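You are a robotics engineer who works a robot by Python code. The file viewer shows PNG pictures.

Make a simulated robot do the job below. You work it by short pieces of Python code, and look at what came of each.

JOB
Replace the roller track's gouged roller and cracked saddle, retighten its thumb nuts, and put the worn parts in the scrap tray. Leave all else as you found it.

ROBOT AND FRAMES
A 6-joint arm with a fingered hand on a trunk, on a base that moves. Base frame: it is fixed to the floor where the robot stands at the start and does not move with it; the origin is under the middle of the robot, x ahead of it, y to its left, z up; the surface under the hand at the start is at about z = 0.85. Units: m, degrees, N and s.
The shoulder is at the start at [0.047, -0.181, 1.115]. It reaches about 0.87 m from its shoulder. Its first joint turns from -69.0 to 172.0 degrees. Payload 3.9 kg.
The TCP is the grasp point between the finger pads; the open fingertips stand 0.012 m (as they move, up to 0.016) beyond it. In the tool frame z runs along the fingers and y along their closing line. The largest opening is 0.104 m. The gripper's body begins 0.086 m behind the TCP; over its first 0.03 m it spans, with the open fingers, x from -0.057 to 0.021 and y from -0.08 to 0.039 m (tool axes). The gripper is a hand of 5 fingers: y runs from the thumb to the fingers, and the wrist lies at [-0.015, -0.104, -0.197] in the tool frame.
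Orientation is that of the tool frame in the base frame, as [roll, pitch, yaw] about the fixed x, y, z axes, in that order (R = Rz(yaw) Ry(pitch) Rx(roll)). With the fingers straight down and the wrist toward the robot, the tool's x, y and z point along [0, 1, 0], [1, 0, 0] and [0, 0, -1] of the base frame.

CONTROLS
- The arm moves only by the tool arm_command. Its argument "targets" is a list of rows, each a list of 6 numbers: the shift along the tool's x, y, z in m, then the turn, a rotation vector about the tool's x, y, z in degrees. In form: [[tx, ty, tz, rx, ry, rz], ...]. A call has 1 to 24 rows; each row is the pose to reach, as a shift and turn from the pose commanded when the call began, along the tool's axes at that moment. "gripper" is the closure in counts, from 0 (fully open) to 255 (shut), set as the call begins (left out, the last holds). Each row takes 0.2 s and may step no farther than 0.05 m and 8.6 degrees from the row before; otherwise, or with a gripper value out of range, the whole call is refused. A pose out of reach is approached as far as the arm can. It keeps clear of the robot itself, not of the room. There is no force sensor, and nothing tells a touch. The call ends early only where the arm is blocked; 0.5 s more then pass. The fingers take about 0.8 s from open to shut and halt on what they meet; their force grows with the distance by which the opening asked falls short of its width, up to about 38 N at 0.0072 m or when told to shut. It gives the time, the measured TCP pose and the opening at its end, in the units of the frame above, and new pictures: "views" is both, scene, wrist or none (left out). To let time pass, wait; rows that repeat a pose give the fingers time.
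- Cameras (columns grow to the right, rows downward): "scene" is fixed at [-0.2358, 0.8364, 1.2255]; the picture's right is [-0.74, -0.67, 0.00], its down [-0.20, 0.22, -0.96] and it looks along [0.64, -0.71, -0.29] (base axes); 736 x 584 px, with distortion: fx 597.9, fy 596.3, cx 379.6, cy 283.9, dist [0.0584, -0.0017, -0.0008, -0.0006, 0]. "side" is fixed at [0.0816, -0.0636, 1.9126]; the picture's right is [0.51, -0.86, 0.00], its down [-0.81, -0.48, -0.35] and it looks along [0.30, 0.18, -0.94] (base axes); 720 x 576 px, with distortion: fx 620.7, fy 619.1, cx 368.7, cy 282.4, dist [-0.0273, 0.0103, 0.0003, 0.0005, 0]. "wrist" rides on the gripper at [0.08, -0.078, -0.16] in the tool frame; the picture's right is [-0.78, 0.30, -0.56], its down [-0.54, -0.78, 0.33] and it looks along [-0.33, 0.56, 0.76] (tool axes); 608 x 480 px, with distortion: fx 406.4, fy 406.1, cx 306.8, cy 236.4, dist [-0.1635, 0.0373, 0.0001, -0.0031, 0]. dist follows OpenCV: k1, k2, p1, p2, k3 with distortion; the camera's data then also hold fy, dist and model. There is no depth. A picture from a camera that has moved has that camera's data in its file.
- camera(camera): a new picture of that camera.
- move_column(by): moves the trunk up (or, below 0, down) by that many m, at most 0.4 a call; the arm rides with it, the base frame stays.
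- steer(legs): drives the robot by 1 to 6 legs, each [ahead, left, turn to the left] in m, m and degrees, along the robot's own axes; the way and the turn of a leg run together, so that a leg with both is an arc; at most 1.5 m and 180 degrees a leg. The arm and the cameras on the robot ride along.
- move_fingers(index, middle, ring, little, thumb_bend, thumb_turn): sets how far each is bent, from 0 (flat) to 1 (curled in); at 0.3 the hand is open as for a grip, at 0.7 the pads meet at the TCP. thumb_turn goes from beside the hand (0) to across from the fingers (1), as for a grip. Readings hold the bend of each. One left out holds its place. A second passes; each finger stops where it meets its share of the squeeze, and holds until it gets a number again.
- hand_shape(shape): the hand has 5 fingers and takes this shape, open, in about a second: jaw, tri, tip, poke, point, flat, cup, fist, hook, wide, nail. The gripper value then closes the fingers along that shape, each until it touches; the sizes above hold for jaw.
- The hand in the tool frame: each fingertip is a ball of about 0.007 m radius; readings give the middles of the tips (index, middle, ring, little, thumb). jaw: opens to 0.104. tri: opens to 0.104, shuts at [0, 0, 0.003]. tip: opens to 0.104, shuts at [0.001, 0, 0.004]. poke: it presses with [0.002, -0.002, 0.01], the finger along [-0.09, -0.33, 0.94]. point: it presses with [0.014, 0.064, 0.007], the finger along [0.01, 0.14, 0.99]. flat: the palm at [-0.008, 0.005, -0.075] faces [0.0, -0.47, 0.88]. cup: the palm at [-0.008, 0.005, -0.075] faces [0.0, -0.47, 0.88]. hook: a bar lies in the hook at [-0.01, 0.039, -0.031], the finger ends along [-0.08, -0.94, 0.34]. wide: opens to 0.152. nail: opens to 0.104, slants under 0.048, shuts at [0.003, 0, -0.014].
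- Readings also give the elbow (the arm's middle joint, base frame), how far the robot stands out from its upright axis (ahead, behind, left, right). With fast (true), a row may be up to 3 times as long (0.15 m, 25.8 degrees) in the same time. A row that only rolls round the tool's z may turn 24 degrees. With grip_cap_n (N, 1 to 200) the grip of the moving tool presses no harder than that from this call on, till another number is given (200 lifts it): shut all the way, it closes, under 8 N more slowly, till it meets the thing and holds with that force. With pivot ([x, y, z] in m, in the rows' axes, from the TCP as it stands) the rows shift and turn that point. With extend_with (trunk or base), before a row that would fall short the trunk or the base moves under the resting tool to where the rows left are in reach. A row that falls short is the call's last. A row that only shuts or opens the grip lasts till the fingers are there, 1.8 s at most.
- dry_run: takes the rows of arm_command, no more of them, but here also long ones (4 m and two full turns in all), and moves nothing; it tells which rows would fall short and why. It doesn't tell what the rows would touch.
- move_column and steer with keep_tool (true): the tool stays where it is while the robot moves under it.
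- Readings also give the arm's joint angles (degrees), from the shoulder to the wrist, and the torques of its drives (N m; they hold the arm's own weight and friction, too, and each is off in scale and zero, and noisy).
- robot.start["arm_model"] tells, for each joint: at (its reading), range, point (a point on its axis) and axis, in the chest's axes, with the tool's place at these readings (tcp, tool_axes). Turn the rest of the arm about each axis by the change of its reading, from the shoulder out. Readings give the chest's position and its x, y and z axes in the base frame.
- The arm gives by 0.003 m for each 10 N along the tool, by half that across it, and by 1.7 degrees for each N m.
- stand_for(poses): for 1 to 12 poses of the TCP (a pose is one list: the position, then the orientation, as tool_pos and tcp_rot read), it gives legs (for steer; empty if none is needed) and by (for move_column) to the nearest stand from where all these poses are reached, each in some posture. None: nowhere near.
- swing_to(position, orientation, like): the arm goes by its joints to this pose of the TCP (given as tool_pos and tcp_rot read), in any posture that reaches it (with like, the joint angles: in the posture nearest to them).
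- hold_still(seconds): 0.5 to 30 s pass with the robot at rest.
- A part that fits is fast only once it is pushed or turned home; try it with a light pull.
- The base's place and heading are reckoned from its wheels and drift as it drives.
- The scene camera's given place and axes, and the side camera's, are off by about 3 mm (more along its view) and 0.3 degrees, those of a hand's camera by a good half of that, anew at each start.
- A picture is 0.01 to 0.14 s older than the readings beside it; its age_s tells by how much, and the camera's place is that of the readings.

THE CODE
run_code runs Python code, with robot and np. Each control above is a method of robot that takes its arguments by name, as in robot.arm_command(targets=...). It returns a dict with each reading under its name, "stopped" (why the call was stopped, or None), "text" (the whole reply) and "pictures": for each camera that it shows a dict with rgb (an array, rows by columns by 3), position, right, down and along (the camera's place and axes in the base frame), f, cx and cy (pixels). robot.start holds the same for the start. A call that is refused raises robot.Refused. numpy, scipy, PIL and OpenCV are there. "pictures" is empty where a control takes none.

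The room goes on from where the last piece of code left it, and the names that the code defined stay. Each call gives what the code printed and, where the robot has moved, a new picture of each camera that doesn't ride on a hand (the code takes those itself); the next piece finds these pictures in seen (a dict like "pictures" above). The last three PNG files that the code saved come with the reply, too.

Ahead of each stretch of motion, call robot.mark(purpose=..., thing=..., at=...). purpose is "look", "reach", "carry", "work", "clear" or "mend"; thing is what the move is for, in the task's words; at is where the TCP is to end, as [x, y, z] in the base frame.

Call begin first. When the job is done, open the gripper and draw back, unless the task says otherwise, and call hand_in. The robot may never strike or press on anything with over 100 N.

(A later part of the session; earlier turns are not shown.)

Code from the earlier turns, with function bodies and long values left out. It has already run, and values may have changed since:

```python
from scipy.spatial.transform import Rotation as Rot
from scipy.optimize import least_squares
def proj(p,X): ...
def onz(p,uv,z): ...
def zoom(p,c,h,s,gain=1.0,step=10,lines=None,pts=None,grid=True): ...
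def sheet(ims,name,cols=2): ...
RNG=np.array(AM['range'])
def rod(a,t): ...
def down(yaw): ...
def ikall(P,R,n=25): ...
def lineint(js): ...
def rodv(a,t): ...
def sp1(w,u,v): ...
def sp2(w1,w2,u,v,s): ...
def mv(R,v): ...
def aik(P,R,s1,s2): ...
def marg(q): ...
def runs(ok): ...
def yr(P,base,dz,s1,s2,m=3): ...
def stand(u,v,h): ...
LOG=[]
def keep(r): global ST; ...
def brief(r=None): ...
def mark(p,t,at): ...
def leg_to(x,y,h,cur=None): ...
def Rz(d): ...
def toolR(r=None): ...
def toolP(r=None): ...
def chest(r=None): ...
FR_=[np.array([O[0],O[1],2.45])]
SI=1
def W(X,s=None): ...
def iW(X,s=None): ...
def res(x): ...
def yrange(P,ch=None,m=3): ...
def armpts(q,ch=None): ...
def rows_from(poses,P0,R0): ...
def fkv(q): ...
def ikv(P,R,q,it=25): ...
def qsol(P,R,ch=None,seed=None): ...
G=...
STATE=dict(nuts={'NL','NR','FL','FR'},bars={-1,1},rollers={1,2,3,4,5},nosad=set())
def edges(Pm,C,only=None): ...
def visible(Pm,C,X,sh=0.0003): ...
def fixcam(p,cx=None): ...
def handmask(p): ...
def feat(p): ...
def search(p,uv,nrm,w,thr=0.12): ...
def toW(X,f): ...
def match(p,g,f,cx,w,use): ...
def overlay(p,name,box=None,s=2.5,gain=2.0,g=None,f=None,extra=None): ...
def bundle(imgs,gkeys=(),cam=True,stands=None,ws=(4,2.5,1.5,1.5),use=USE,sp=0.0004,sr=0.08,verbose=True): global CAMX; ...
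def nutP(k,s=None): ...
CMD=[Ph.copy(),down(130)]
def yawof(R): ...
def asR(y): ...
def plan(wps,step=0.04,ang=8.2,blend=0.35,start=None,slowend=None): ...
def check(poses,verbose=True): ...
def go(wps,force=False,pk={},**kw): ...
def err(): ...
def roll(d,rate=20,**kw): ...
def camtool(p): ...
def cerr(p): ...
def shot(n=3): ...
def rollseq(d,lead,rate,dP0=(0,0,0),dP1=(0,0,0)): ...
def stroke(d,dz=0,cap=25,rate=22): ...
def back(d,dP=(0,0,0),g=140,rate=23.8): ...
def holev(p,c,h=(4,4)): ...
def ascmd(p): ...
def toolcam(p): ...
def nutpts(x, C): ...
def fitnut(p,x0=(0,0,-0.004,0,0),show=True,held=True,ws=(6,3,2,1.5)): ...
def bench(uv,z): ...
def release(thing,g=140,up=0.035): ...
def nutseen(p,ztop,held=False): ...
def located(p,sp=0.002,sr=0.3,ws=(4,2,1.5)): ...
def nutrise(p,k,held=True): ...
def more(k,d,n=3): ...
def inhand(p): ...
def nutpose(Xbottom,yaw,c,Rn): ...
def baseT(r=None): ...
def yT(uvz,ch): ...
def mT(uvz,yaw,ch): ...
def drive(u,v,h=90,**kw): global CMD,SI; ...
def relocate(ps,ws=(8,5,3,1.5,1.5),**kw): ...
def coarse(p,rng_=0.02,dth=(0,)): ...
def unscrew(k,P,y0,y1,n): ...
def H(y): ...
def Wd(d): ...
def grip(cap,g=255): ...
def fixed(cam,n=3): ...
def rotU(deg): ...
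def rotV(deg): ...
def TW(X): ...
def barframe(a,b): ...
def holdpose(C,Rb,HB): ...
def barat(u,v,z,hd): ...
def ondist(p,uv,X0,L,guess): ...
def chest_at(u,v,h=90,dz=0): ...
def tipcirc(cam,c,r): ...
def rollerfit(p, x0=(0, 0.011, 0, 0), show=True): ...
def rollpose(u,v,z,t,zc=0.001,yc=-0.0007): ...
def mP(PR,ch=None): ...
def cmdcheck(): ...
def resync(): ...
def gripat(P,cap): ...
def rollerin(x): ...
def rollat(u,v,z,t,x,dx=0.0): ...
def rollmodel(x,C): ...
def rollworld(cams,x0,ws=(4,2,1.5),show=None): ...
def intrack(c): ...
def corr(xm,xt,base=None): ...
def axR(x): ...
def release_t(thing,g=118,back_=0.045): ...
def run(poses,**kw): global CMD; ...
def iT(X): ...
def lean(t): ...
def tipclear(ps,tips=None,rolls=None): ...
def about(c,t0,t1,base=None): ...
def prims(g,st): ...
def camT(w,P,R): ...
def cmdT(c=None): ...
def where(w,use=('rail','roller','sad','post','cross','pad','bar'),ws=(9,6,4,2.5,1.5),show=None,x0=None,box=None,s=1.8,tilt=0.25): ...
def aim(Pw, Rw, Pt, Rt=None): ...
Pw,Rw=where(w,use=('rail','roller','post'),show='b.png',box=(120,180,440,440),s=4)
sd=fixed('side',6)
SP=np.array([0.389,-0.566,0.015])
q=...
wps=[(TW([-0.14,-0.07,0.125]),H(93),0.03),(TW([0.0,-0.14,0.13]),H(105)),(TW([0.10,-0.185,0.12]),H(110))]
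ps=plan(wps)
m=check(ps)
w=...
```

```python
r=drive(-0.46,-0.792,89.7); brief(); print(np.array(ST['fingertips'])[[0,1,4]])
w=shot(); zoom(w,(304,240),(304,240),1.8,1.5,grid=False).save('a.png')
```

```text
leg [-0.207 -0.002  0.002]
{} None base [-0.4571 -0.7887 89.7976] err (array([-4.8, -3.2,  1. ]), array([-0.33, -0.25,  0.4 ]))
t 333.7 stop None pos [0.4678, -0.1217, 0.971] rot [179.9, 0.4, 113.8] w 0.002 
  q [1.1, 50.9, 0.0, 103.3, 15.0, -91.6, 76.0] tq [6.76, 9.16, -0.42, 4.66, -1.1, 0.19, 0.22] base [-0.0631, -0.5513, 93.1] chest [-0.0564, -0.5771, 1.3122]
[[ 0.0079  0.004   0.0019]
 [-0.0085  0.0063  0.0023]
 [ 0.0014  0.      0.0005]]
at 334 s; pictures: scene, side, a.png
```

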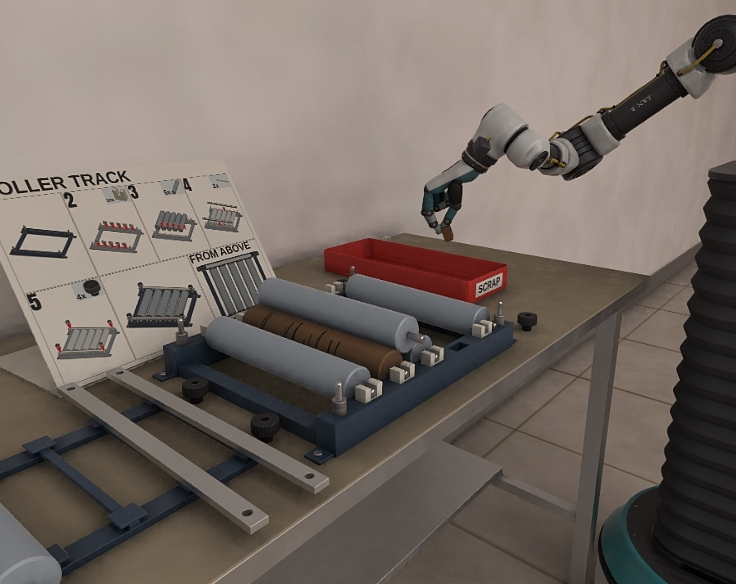

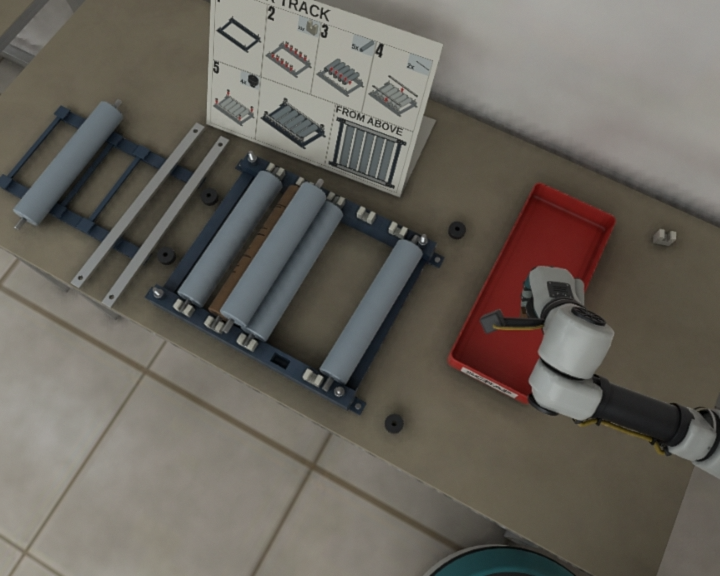

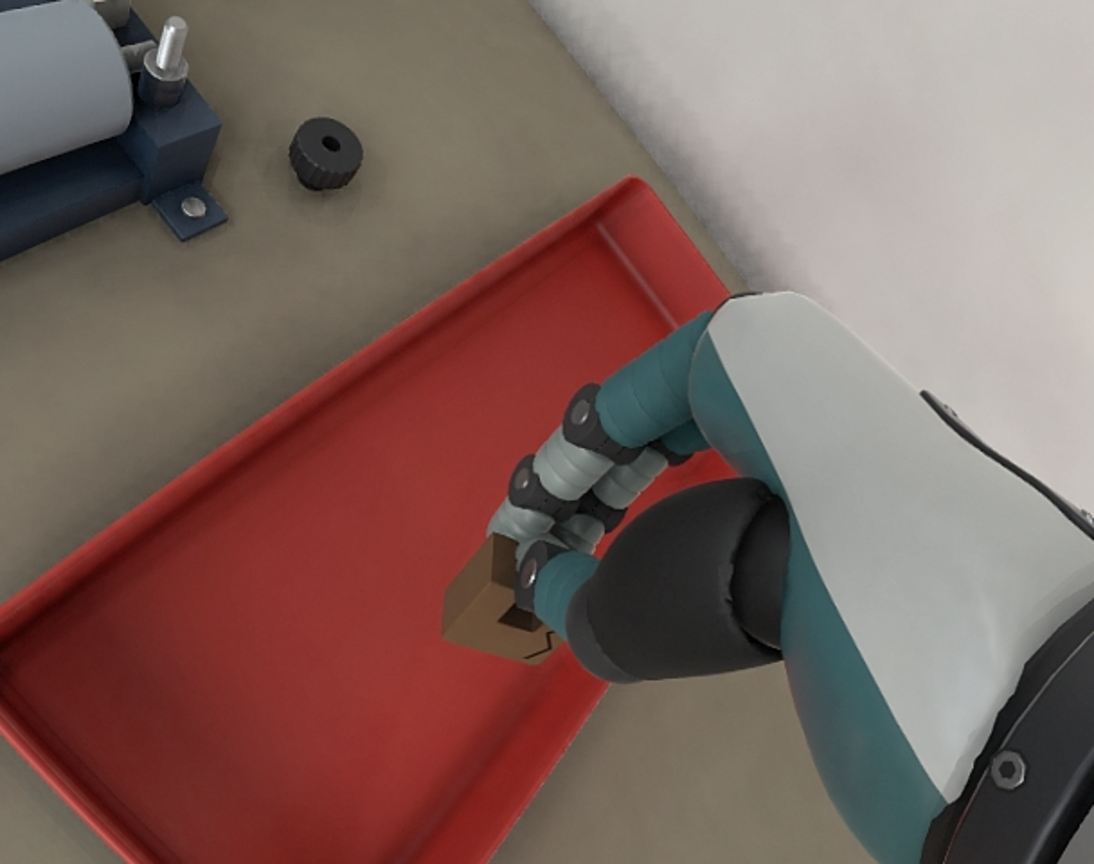

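```python
resync(); sc=fixed('scene',5); sd=fixed('side',5); Pc,Rc=cmdT(); print(Pc)
tips=Pc+np.array(ST['fingertips'])@Rc.T
zoom(sc,(445,225),30,14,1.8,step=5,pts=list(tips[[0,1,4]])).save('a.png')
Pw,Rw=where(w,show='b.png')
```

```text
true command - my record (mm) [-5.5 -0.4  1.1]  reading - record [-4.8 -3.2  1. ]
[ 0.1026 -0.3874  0.12  ]
tool in track mm [ 100.  -388.8  121. ] minus command [-8.1 -1.4  1. ] rot-cmd [-0.39 -0.27  0.43] minus reading [-3.1  1.5  0. ] n 45 med 0.24
at 334 s; pictures: scene, side, a.png, b.png
```

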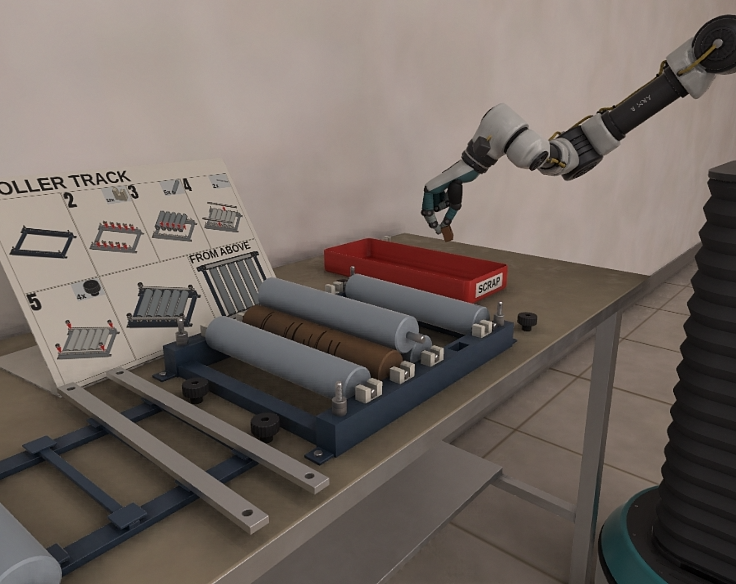

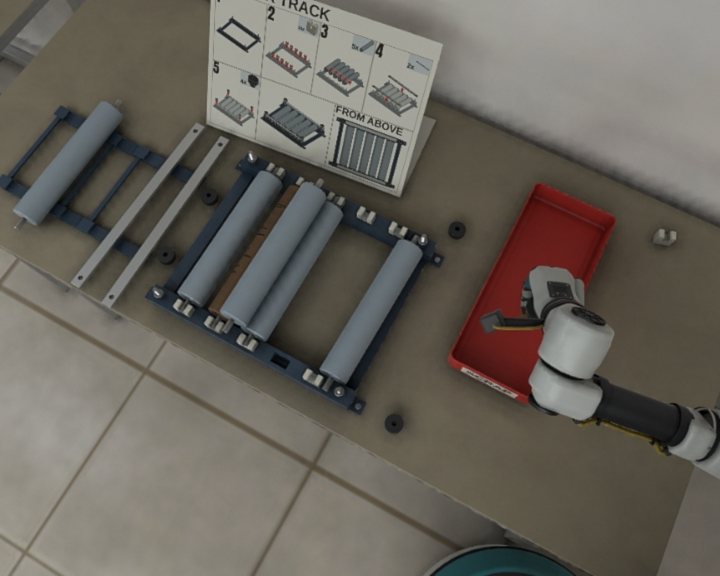

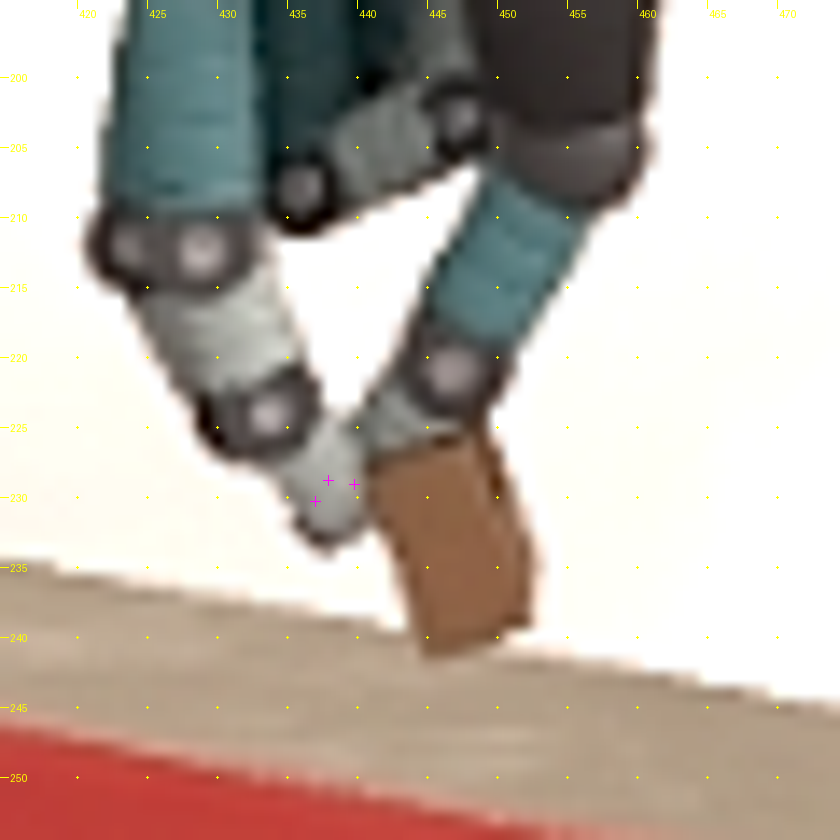

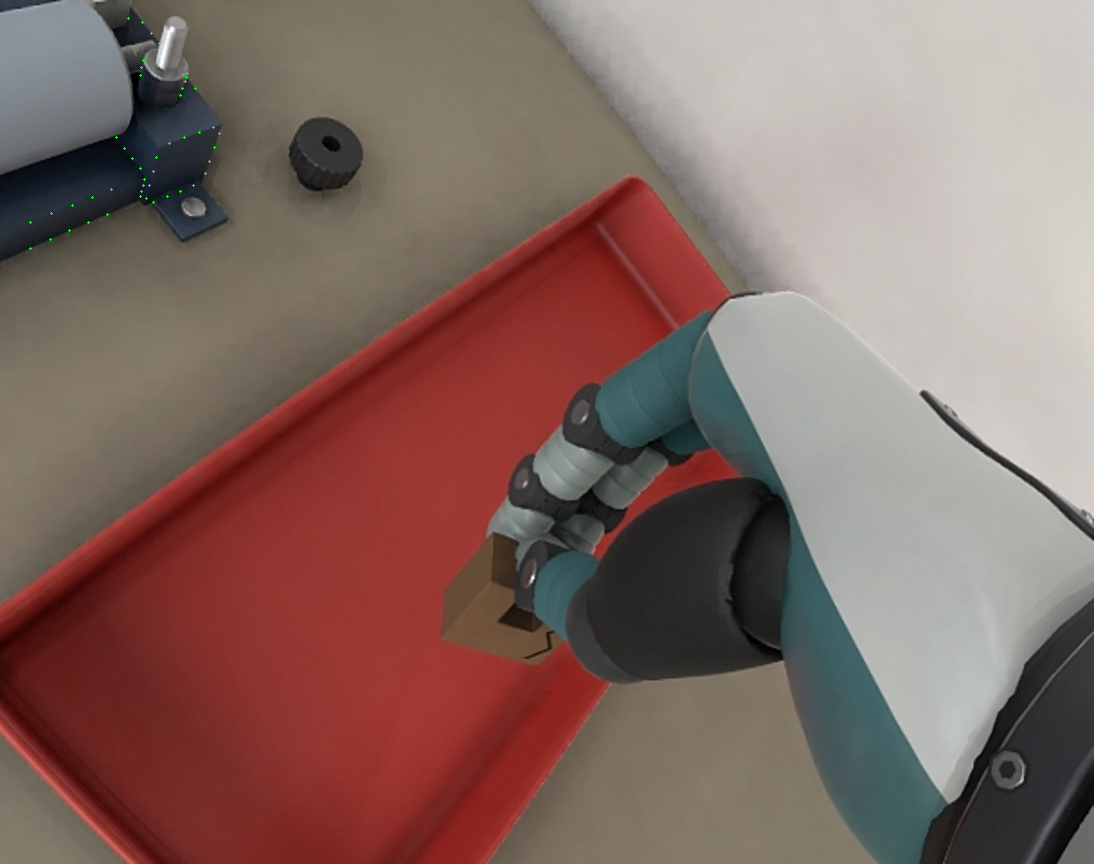

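```python
Pt=TW([0.105,-0.415,0.0275]); mark('carry','cracked saddle',Pt)
r=go([(TW([0.105,-0.41,0.07]),H(110),0.03),(Pt,H(110),0.018)]); print(err())
mark('clear','cracked saddle',Pt+[0,0,0.03])
r=run([(Pt+[0,0,z],CMD[1]) for z in (0.0002,0.0004,0.001,0.012,0.028)],gripper=165); print(err()); print(np.array(ST['fingertips'])[[0,1,4]])
w=shot(); zoom(w,(304,240),(304,240),1.8,1.5,grid=False).save('a.png')
```

```text
rows 6 min margin 25.3 at 0 max dq 4.0 lowest elbow [-0.0406 -0.7718  1.0711]
(array([ 2.1, -1.3,  0.6]), array([-0.33, -0.25,  0.5 ]))
(array([ 0.6, -0.7,  1.3]), array([-0.33, -0.25,  0.5 ]))
[[ 0.0086  0.0252  0.0042]
 [-0.0094  0.0254  0.0037]
 [-0.0002 -0.0259  0.0038]]
at 338 s; pictures: scene, side, a.png
```

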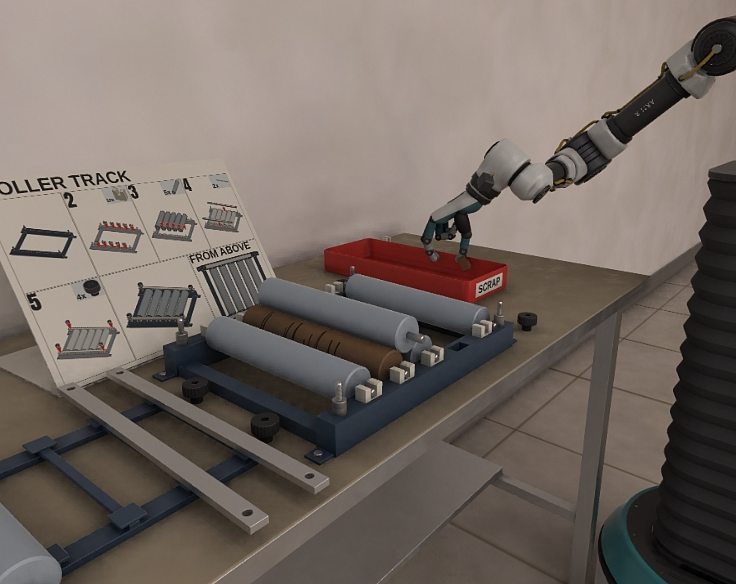

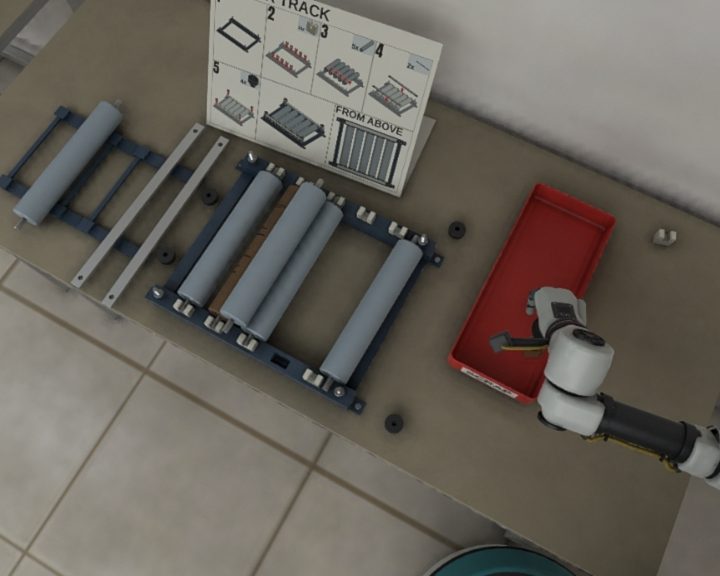

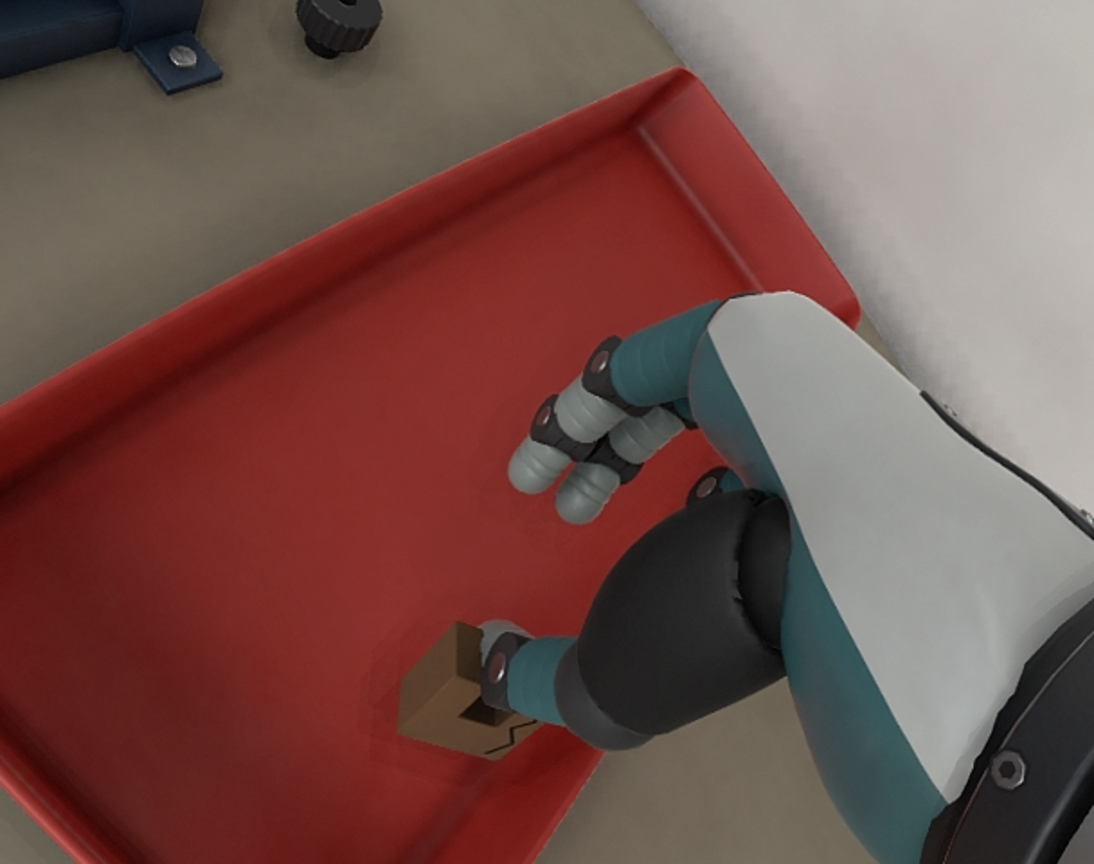

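```python
w=shot(8); sc=fixed('scene',10); sd=fixed('side',6); Pc,Rc=cmdT(); tips=Pc+np.array(ST['fingertips'])@Rc.T
zoom(w,(272,380),(60,55),9,2.6,step=10).save('a.png')
zoom(sc,(455,255),(32,25),18,1.8,step=5,pts=list(tips[[0,1,4]])).save('b.png')
print({k:v for k,v in ST.items() if k not in('text','pictures')})
```

```text
{'stopped': None, 'clock': 338.0, 'tool_pos': [0.4717, -0.1469, 0.9068], 'tcp_rot': [179.9, 0.4, 113.8], 'grip_width': 0.0361, 'shape': 'tri', 'bend': [0.56, 0.56, 0.95, 0.96, 0.56, 1.0], 'fingertips': [[0.0086, 0.0252, 0.0042], [-0.0094, 0.0254, 0.0037], [-0.0248, -0.0071, -0.0551], [-0.036, -0.0078, -0.0619], [-0.0002, -0.0259, 0.0038]], 'joint angles': [-7.2, 48.6, 0.0, 100.6, 11.3, -82.4, 79.7], 'joint torques': [5.41, 8.97, -0.49, 4.51, -1.02, 0.29, 0.16], 'elbow': [0.3672, -0.5118, 1.0892], "joints allow a turn about the tool's z of": [60.0, -30.0], 'trunk travel left (down, up)': [-0.415, 0.042], 'robot x, y, heading': [-0.0632, -0.5512, 93.1], 'stands out': [0.409, 0.314, 0.284, 0.62], 'chest position': [-0.057, -0.5769, 1.3119], 'chest axes': [[-0.0552, 0.9985, -0.0055], [-0.9985, -0.0552, 0.0038], [0.0035, 0.0057, 1.0]]}
at 338 s; pictures: a.png, b.png
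```

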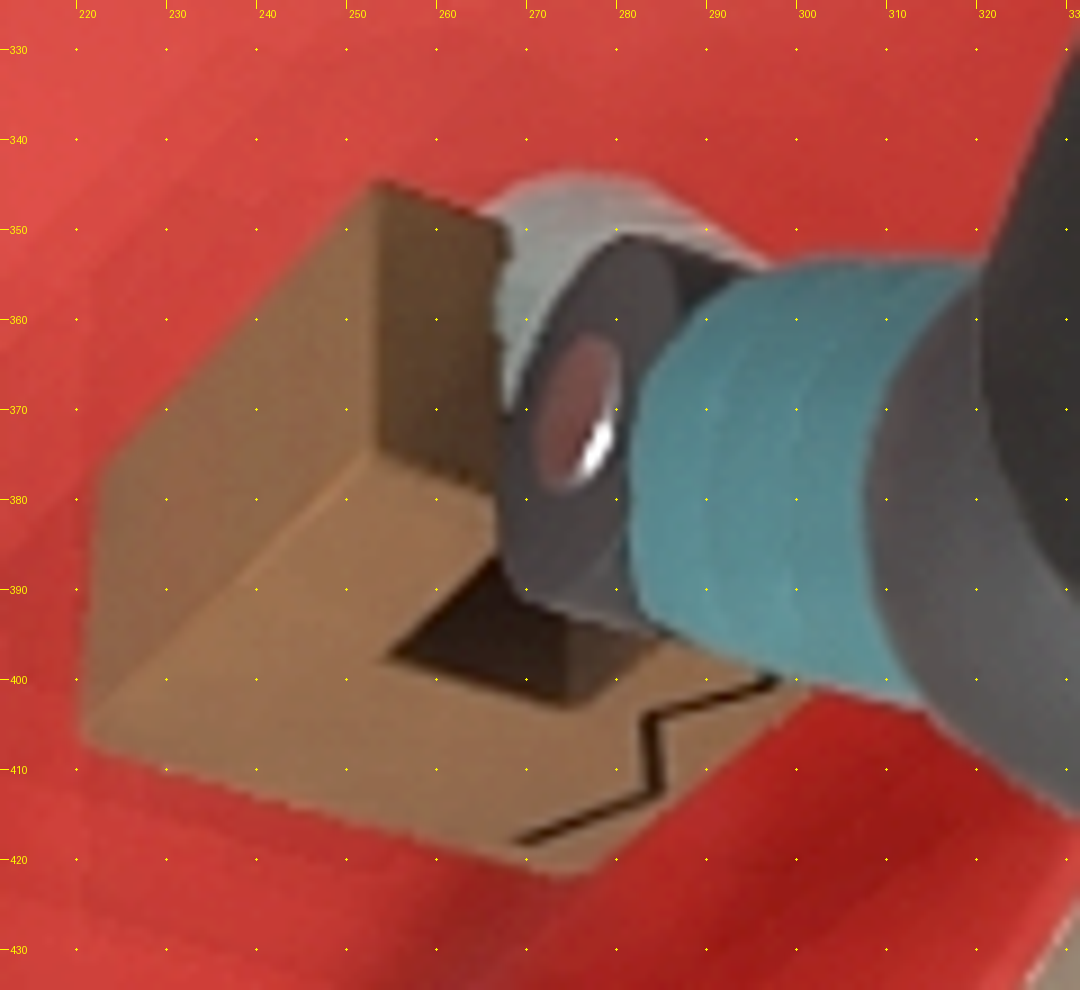

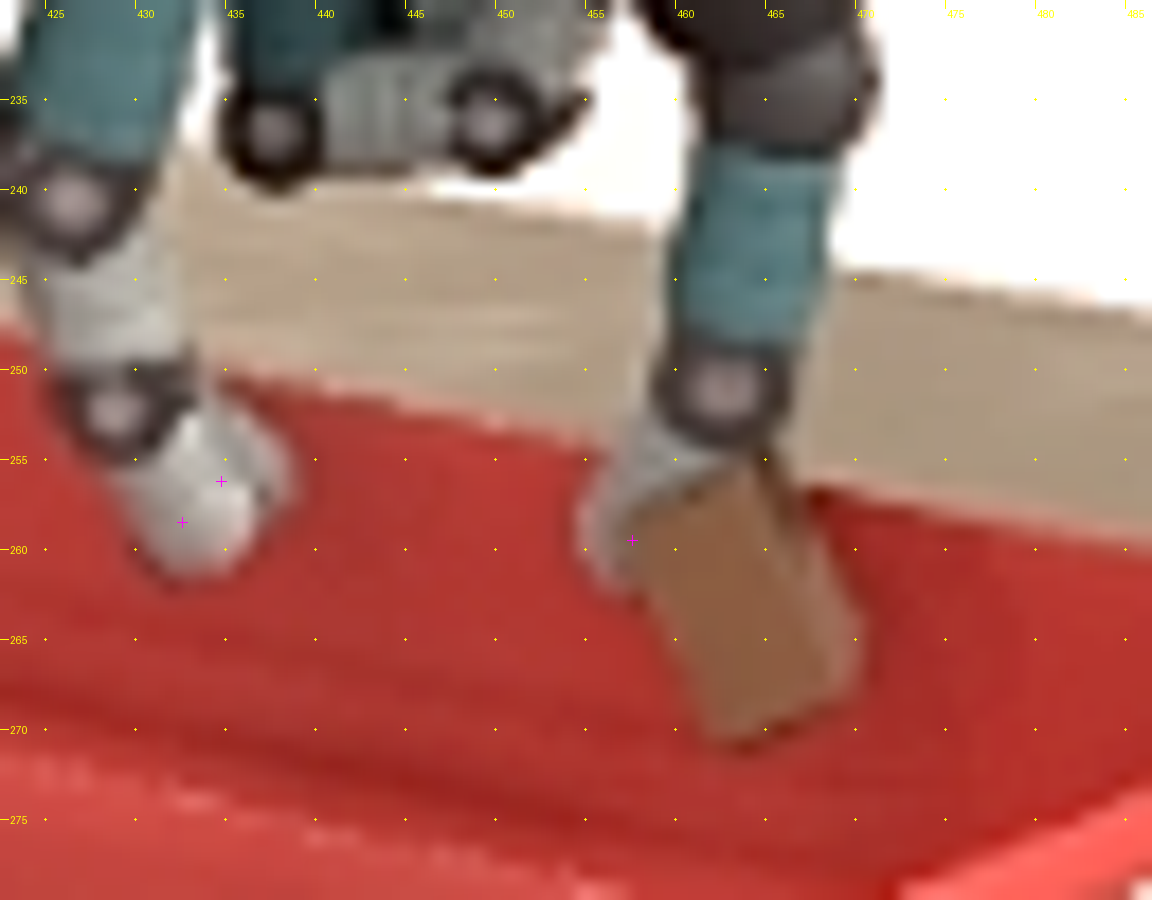

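```python
Y=CMD[1][:,1].copy(); Y[2]=0; B=CMD[0].copy(); B[2]=G['z0']
mark('mend','cracked saddle stuck on the thumb',B+0.03*Y+[0,0,0.045])
ps=[(B+y*Y+[0,0,z],CMD[1]) for y,z in [(0,0.042),(0,0.031),(0.003,0.026),(0.008,0.021),(0.013,0.0175),(0.019,0.0165),(0.026,0.017)]]
check(ps); r=run(ps); print(err()); print(np.array(ST['fingertips'])[[0,1,4]])
w=shot(5); zoom(w,(272,370),(110,100),5,2.4,grid=False).save('a.png')
```

```text
rows 7 min margin 34.8 at 0 max dq 3.0 lowest elbow [-0.044  -0.7643  1.0684]
(array([ 1.1, -0.4,  1.2]), array([-0.37, -0.16,  0.6 ]))
[[ 0.0086  0.0252  0.0042]
 [-0.0094  0.0254  0.0037]
 [ 0.0004 -0.0265  0.0023]]
at 340 s; pictures: scene, side, a.png
```

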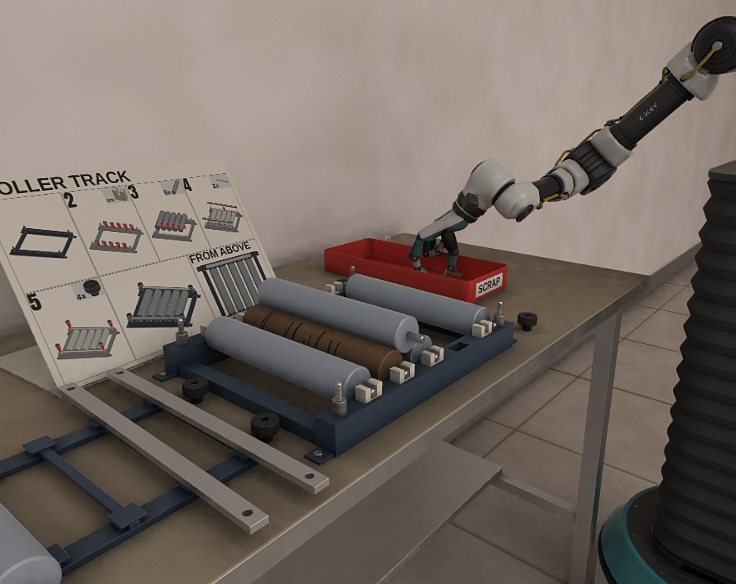

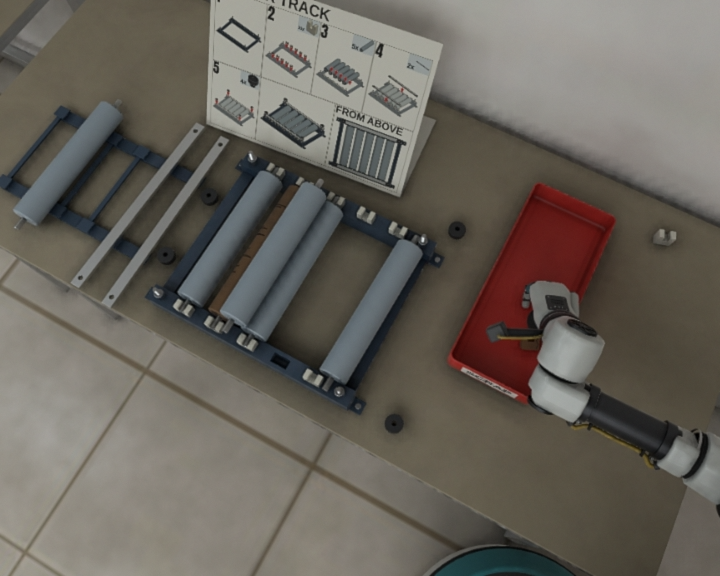

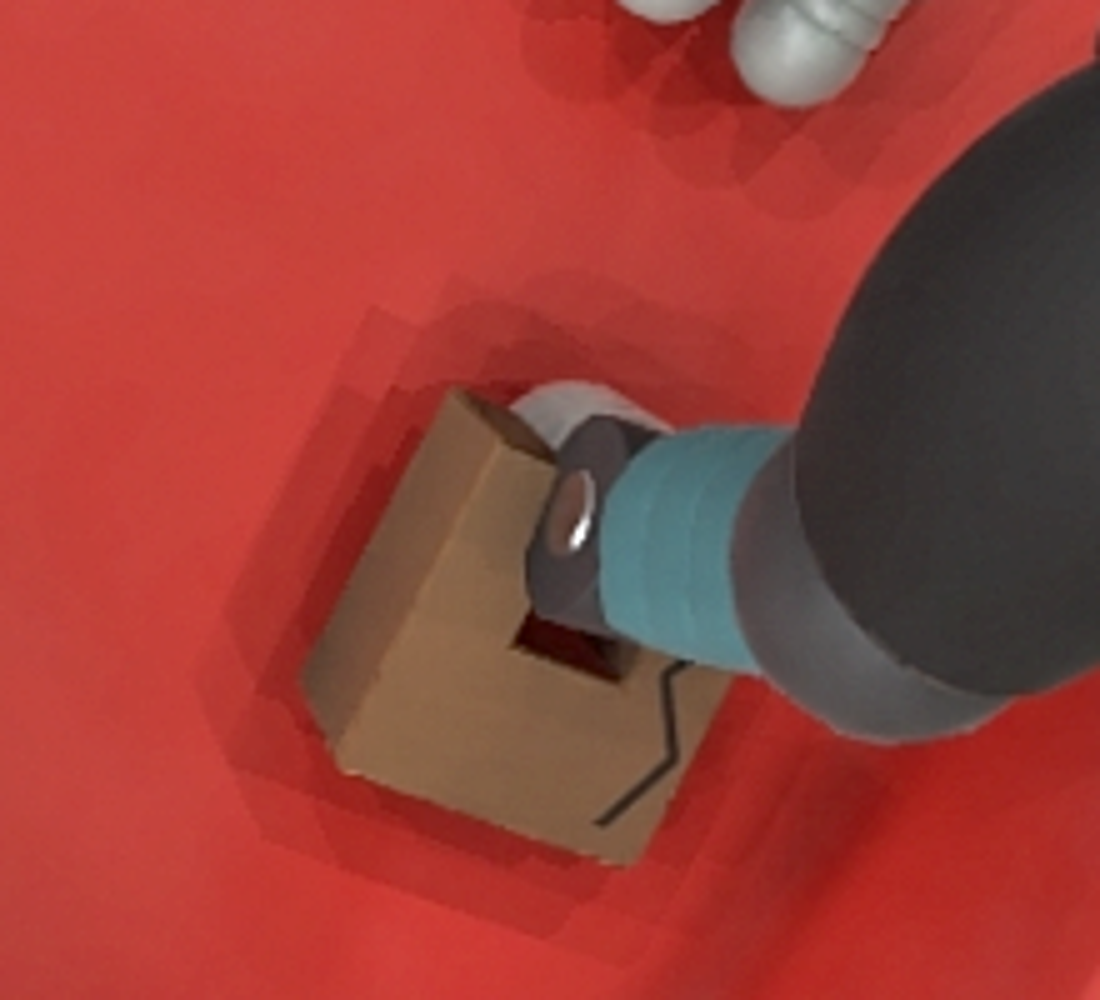

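```python
sc=fixed('scene',10); Pc,Rc=cmdT(); tips=Pc+np.array(ST['fingertips'])@Rc.T
zoom(sc,(445,267),(32,22),18,2.0,step=5,pts=list(tips[[0,1,4]])).save('b.png')
q=camT(w,iT(toolP()),Rz(-FR_[SI][2])@toolR())
for nm,px in [('prong top up',(503,440)),('bottom up +x',(345,770)),('bottom up -x',(633,865)),('prong top low',(455,388)),('bottom low',(302,682))]:
    uv=np.array(px)/5+[162,270]-0.5
    print(nm,[((onz(q,uv,z)-Pc)@Rc*1e3).round(1) for z in (0.003,0.019)])
```

```text
prong top up [array([  0.6, -22.9,  14. ]), array([  7.8, -28. ,  -2. ])]
bottom up +x [array([  3.1, -56.3,  14. ]), array([ 10.1, -58.4,  -2. ])]
bottom up -x [array([-28. , -53.7,  14. ]), array([-18.2, -56. ,  -2. ])]
prong top low [array([  7.2, -20.7,  14. ]), array([ 13.8, -26. ,  -2. ])]
bottom low [array([ 10.1, -51.1,  14. ]), array([ 16.4, -53.6,  -2. ])]
at 340 s; pictures: b.png
```

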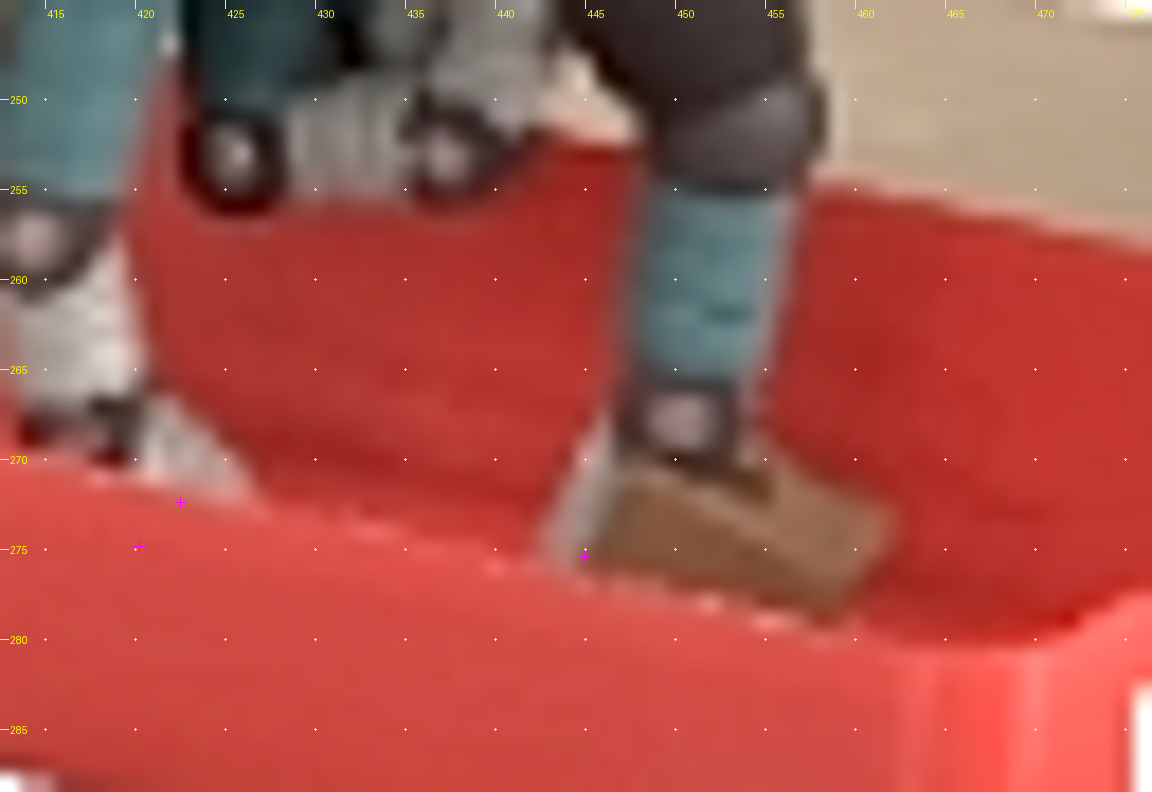

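```python
L=[(l['grip_width'],l['clock'],l.get('shape'),l['bend'],[l['fingertips'][i] for i in (0,1,4)]) for l in LOG if 'bend' in l and l['grip_width']<0.012]
seen_=set()
for l in sorted(L,key=lambda l:l[0]):
    k=str(l[3])+str(l[4])
    if k not in seen_: seen_.add(k); print(l)
    if len(seen_)>14: break
print(ST['bend'])
```

```text
(0.002, 331.6, 'tri', [0.71, 0.71, 1.0, 1.0, 0.74, 1.0], [[0.0079, 0.004, 0.0019], [-0.0085, 0.0063, 0.0023], [0.0014, 0.0, 0.0005]])
(0.004, 327.3, 'tri', [0.68, 0.69, 1.0, 1.0, 0.69, 1.0], [[0.0088, 0.0096, 0.004], [-0.0097, 0.0096, 0.0016], [0.0009, -0.0082, 0.0022]])
(0.0041, 326.1, 'tri', [0.68, 0.69, 1.0, 1.0, 0.69, 1.0], [[0.0116, 0.0102, 0.0038], [-0.0102, 0.0103, 0.0034], [0.0013, -0.0063, 0.0023]])
(0.0049, 329.0, 'tri', [0.72, 0.69, 1.0, 1.0, 0.68, 1.0], [[0.0091, 0.0039, 0.0019], [-0.0074, 0.0108, 0.0016], [-0.0042, -0.0066, 0.0015]])
(0.0086, 278.2, 'tri', [0.67, 0.67, 1.0, 1.0, 0.62, 1.0], [[0.0092, 0.0113, 0.004], [-0.009, 0.0109, 0.0035], [-0.0001, -0.0171, 0.0024]])
(0.0087, 282.5, 'tri', [0.67, 0.67, 1.0, 1.0, 0.62, 1.0], [[0.0077, 0.011, 0.004], [-0.009, 0.0109, 0.0035], [-0.0001, -0.0171, 0.0024]])
(0.0091, 276.5, 'tri', [0.67, 0.67, 1.0, 1.0, 0.62, 1.0], [[0.0092, 0.0113, 0.004], [-0.009, 0.0109, 0.0035], [0.0013, -0.0171, 0.0031]])
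[0.56, 0.56, 0.95, 0.96, 0.56, 1.0]
at 340 s; pictures: none, as the robot has not moved
```

```python
bt=np.array([0,-0.0262,0.003]); B0=CMD[0]+CMD[1]@bt; R0=CMD[1].copy(); print(iT(B0))
def ballpose(y,h,th):
    R=R0@Rot.from_euler('x',-th,degrees=True).as_matrix(); b=B0+y*Y; b[2]=G['z0']+h; return b-R@bt,R
ps=[ballpose(*a) for a in [(0.001,0.0125,5),(0.003,0.011,11),(0.006,0.0098,17),(0.009,0.0095,22),(0.016,0.0098,22),(0.026,0.012,22)]]
mark('mend','cracked saddle stuck on the thumb',ps[-1][0])
m=check(ps); r=run(ps); print(err()); print(np.array(ST['fingertips'])[[0,1,4]])
w=shot(5); zoom(w,(262,380),(110,95),5,2.4,grid=False).save('a.png')
sc=fixed('scene',6); zoom(sc,(445,267),(32,22),18,2.0,step=5).save('b.png')
```

```text
[ 0.1048 -0.4151  0.014 ]
rows 6 min margin 42.5 at 0 max dq 9.0 lowest elbow [-0.0809 -0.7779  1.0386]
(array([-0.2, -0.4,  2.1]), array([-0.64, -0.28,  0.3 ]))
[[ 0.0086  0.0252  0.0042]
 [-0.0094  0.0254  0.0037]
 [ 0.0008 -0.0259  0.0033]]
at 341 s; pictures: scene, side, a.png, b.png
```

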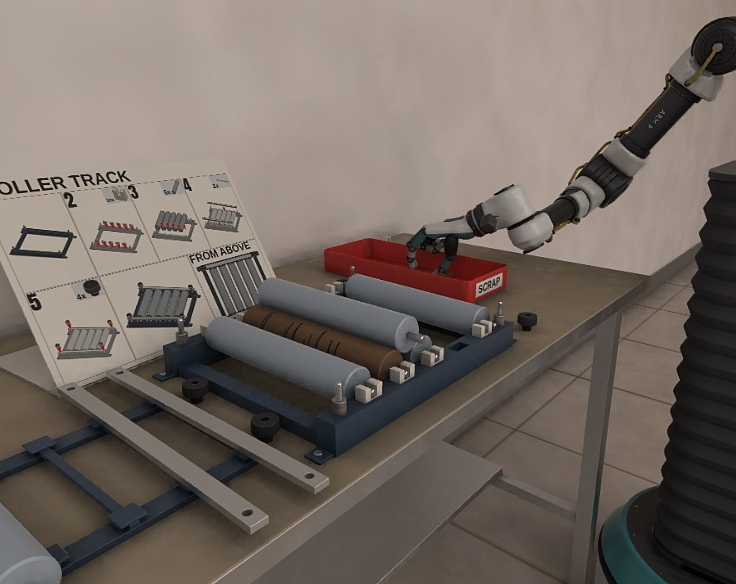

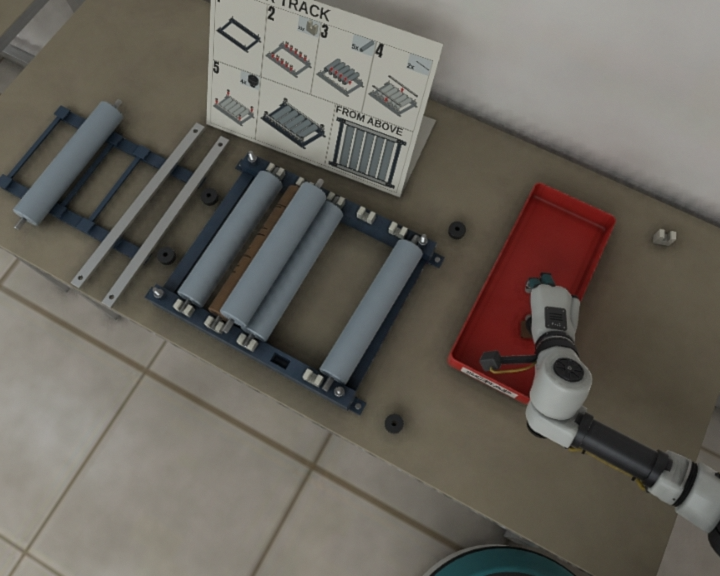

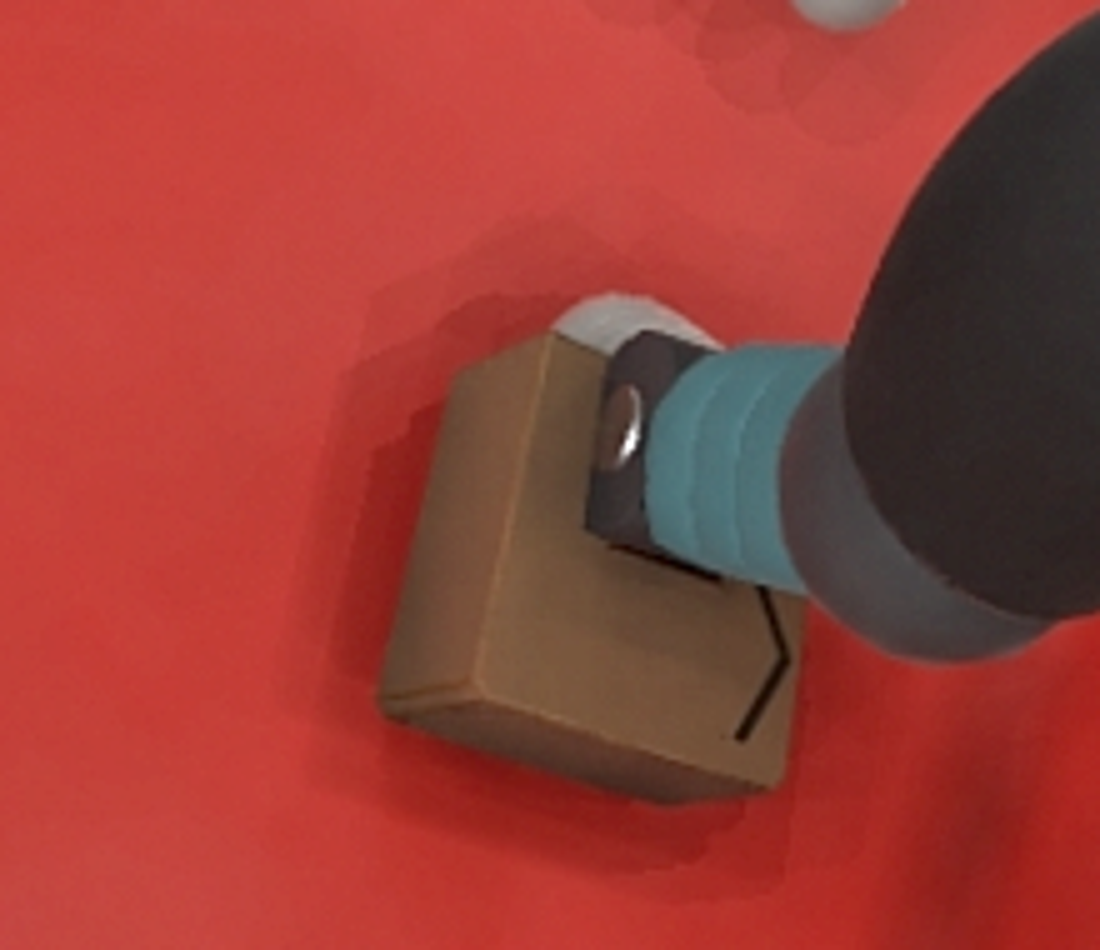

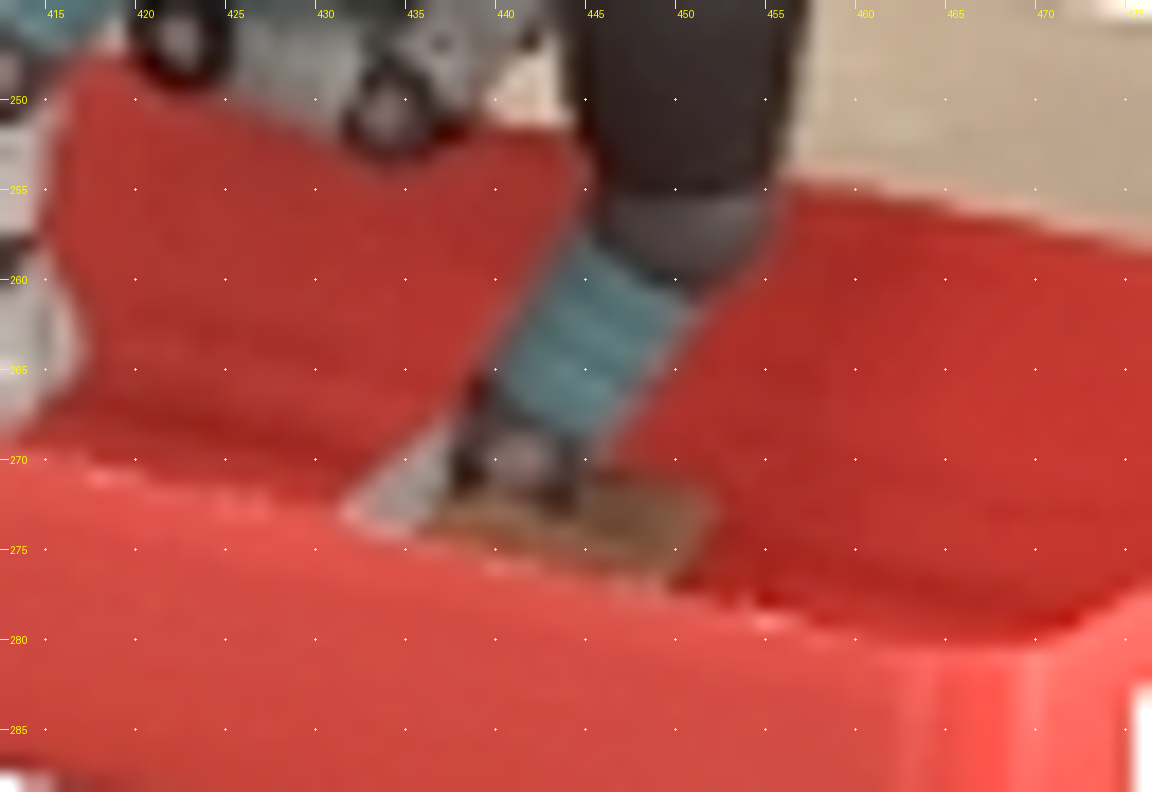

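```python
W3=w; q=toolcam(w)
def sadpts(x,pts):  # saddle frame: a along width, b thickness, c up from its top (negative down); tool frame pose
    return x[:3]+np.array(pts)@Rot.from_rotvec(x[3:6]).as_matrix().T
hw,ht,Hh=0.015,0.008,0.030
def pnp(obs,x0):
    f=lambda x:np.concatenate([proj(q,sadpts(x,[p])[0])-np.array(uv) for p,uv in obs]+[[(x[0]-0.0)/0.001]])
    s=least_squares(f,x0,x_scale=[1e-3]*3+[.02]*3); print((s.x[:3]*1e3).round(1),np.degrees(s.x[3:]).round(1),np.abs(s.fun).max().round(1)); return s.x
# saddle frame z points down (like the tool), top at z=0
c1_=lambda p:(np.array(p)/9+[212,325]-0.5); c2_=lambda p:(np.array(p)/5+[162,270]-0.5); c3_=lambda p:(np.array(p)/5+[152,285]-0.5)
x1=pnp([((hw,ht,0),c1_((377,180))),((hw,-ht,0),c1_((375,450))),((hw,-ht,Hh-.001),c1_((80,735))),((-hw,-ht,Hh-.001),c1_((585,878))),((hw,ht,Hh-.001),c1_((97,480)))],[0,-0.033,0,0.5,0,0])
x2=pnp([((hw,ht,0),c2_((455,388))),((hw,-ht,0),c2_((503,440))),((hw,-ht,Hh-.001),c2_((338,762))),((-hw,-ht,Hh-.001),c2_((636,860))),((hw,ht,Hh-.001),c2_((302,682)))],[0,-0.03,0,1.1,0,0])
x3=pnp([((hw,ht,0),c3_((455,378))),((hw,-ht,0),c3_((553,333))),((hw,-ht,Hh-.001),c3_((477,682))),((-hw,-ht,Hh-.001),c3_((785,778))),((hw,ht,Hh-.001),c3_((382,697)))],[0,-0.03,0,1.9,0,0])
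for x,b in ((x1,[-0.0002,-0.0259,0.0038]),(x2,[0.0004,-0.0265,0.0023]),(x3,[0.0008,-0.0259,0.0033])):
    Rm=Rot.from_rotvec(x[3:]).as_matrix(); b=np.array(b); k=b+0.018*np.array([0,-0.5,-0.866])
    print('ball in saddle frame',((b-x[:3])@Rm*1e3).round(1),'knuckle',((k-x[:3])@Rm*1e3).round(1))
def pivot(xa,xb):
    Ra=Rot.from_rotvec(xa[3:]).as_matrix(); Rb=Rot.from_rotvec(xb[3:]).as_matrix(); p=np.linalg.lstsq((Ra-Rb)[:,1:],xb[:3]-xa[:3],rcond=None)[0]; p=np.r_[0,p]; print('pivot in saddle',(p*1e3).round(1),'in tool',((xa[:3]+Ra@p)*1e3).round(1))
pivot(x1,x2); pivot(x2,x3); pivot(x1,x3)
```

```text
[ -1.2 -29.8  -3.6] [27.2 -2.3 -7.9] 1.2
[ -1.3 -28.   -4.7] [64.5 -3.  -2.8] 1.3
[ -1.3 -28.5  -0.2] [98.3 -3.3 -5.5] 1.3
ball in saddle frame [0.5 6.9 4.7] knuckle [ 1.6 -8.1 -5.1]
ball in saddle frame [1.7 6.9 1.6] knuckle [  2. -11.   3.]
ball in saddle frame [ 1.7  3.1 -3.3] knuckle [  3.1 -11.    7.8]
pivot in saddle [0.  3.2 0.8] in tool [ -0.8 -27.4  -1.4]
pivot in saddle [ 0.  -2.1  7.5] in tool [ -1.8 -35.6  -3.3]
pivot in saddle [ 0.  -0.4  3.1] in tool [ -1.4 -31.5  -1. ]
at 341 s; pictures: none, as the robot has not moved
```

```python
Pm_=CMD[0]+CMD[1]@[0,-0.020,0]+[0,0,0.001]; mark('mend','cracked saddle stuck on the thumb',Pm_)
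r=run([(CMD[0]+(Pm_-CMD[0])*s+[0,0,e],CMD[1]) for s,e in ((0.3,0),(0.8,0),(1,0),(1,0.0001),(1,0))],gripper=255,grip_cap_n=38); print(err(),ST['bend']); print(np.array(ST['fingertips'])[[0,1,4]])
w=shot(5); zoom(w,(292,340),(110,95),5,2.4,grid=False).save('a.png')
sc=fixed('scene',6); zoom(sc,(445,267),(32,22),18,2.0,step=5).save('b.png')
```

```text
(array([ 0.5, -1.7, -0.2]), array([-0.55, -0.24,  0.4 ])) [0.7, 0.71, 0.95, 0.96, 0.7, 1.0]
[[ 0.009   0.0037  0.0041]
 [-0.0083  0.0045  0.0051]
 [ 0.0011 -0.0066  0.0033]]
at 343 s; pictures: scene, side, a.png, b.png
```

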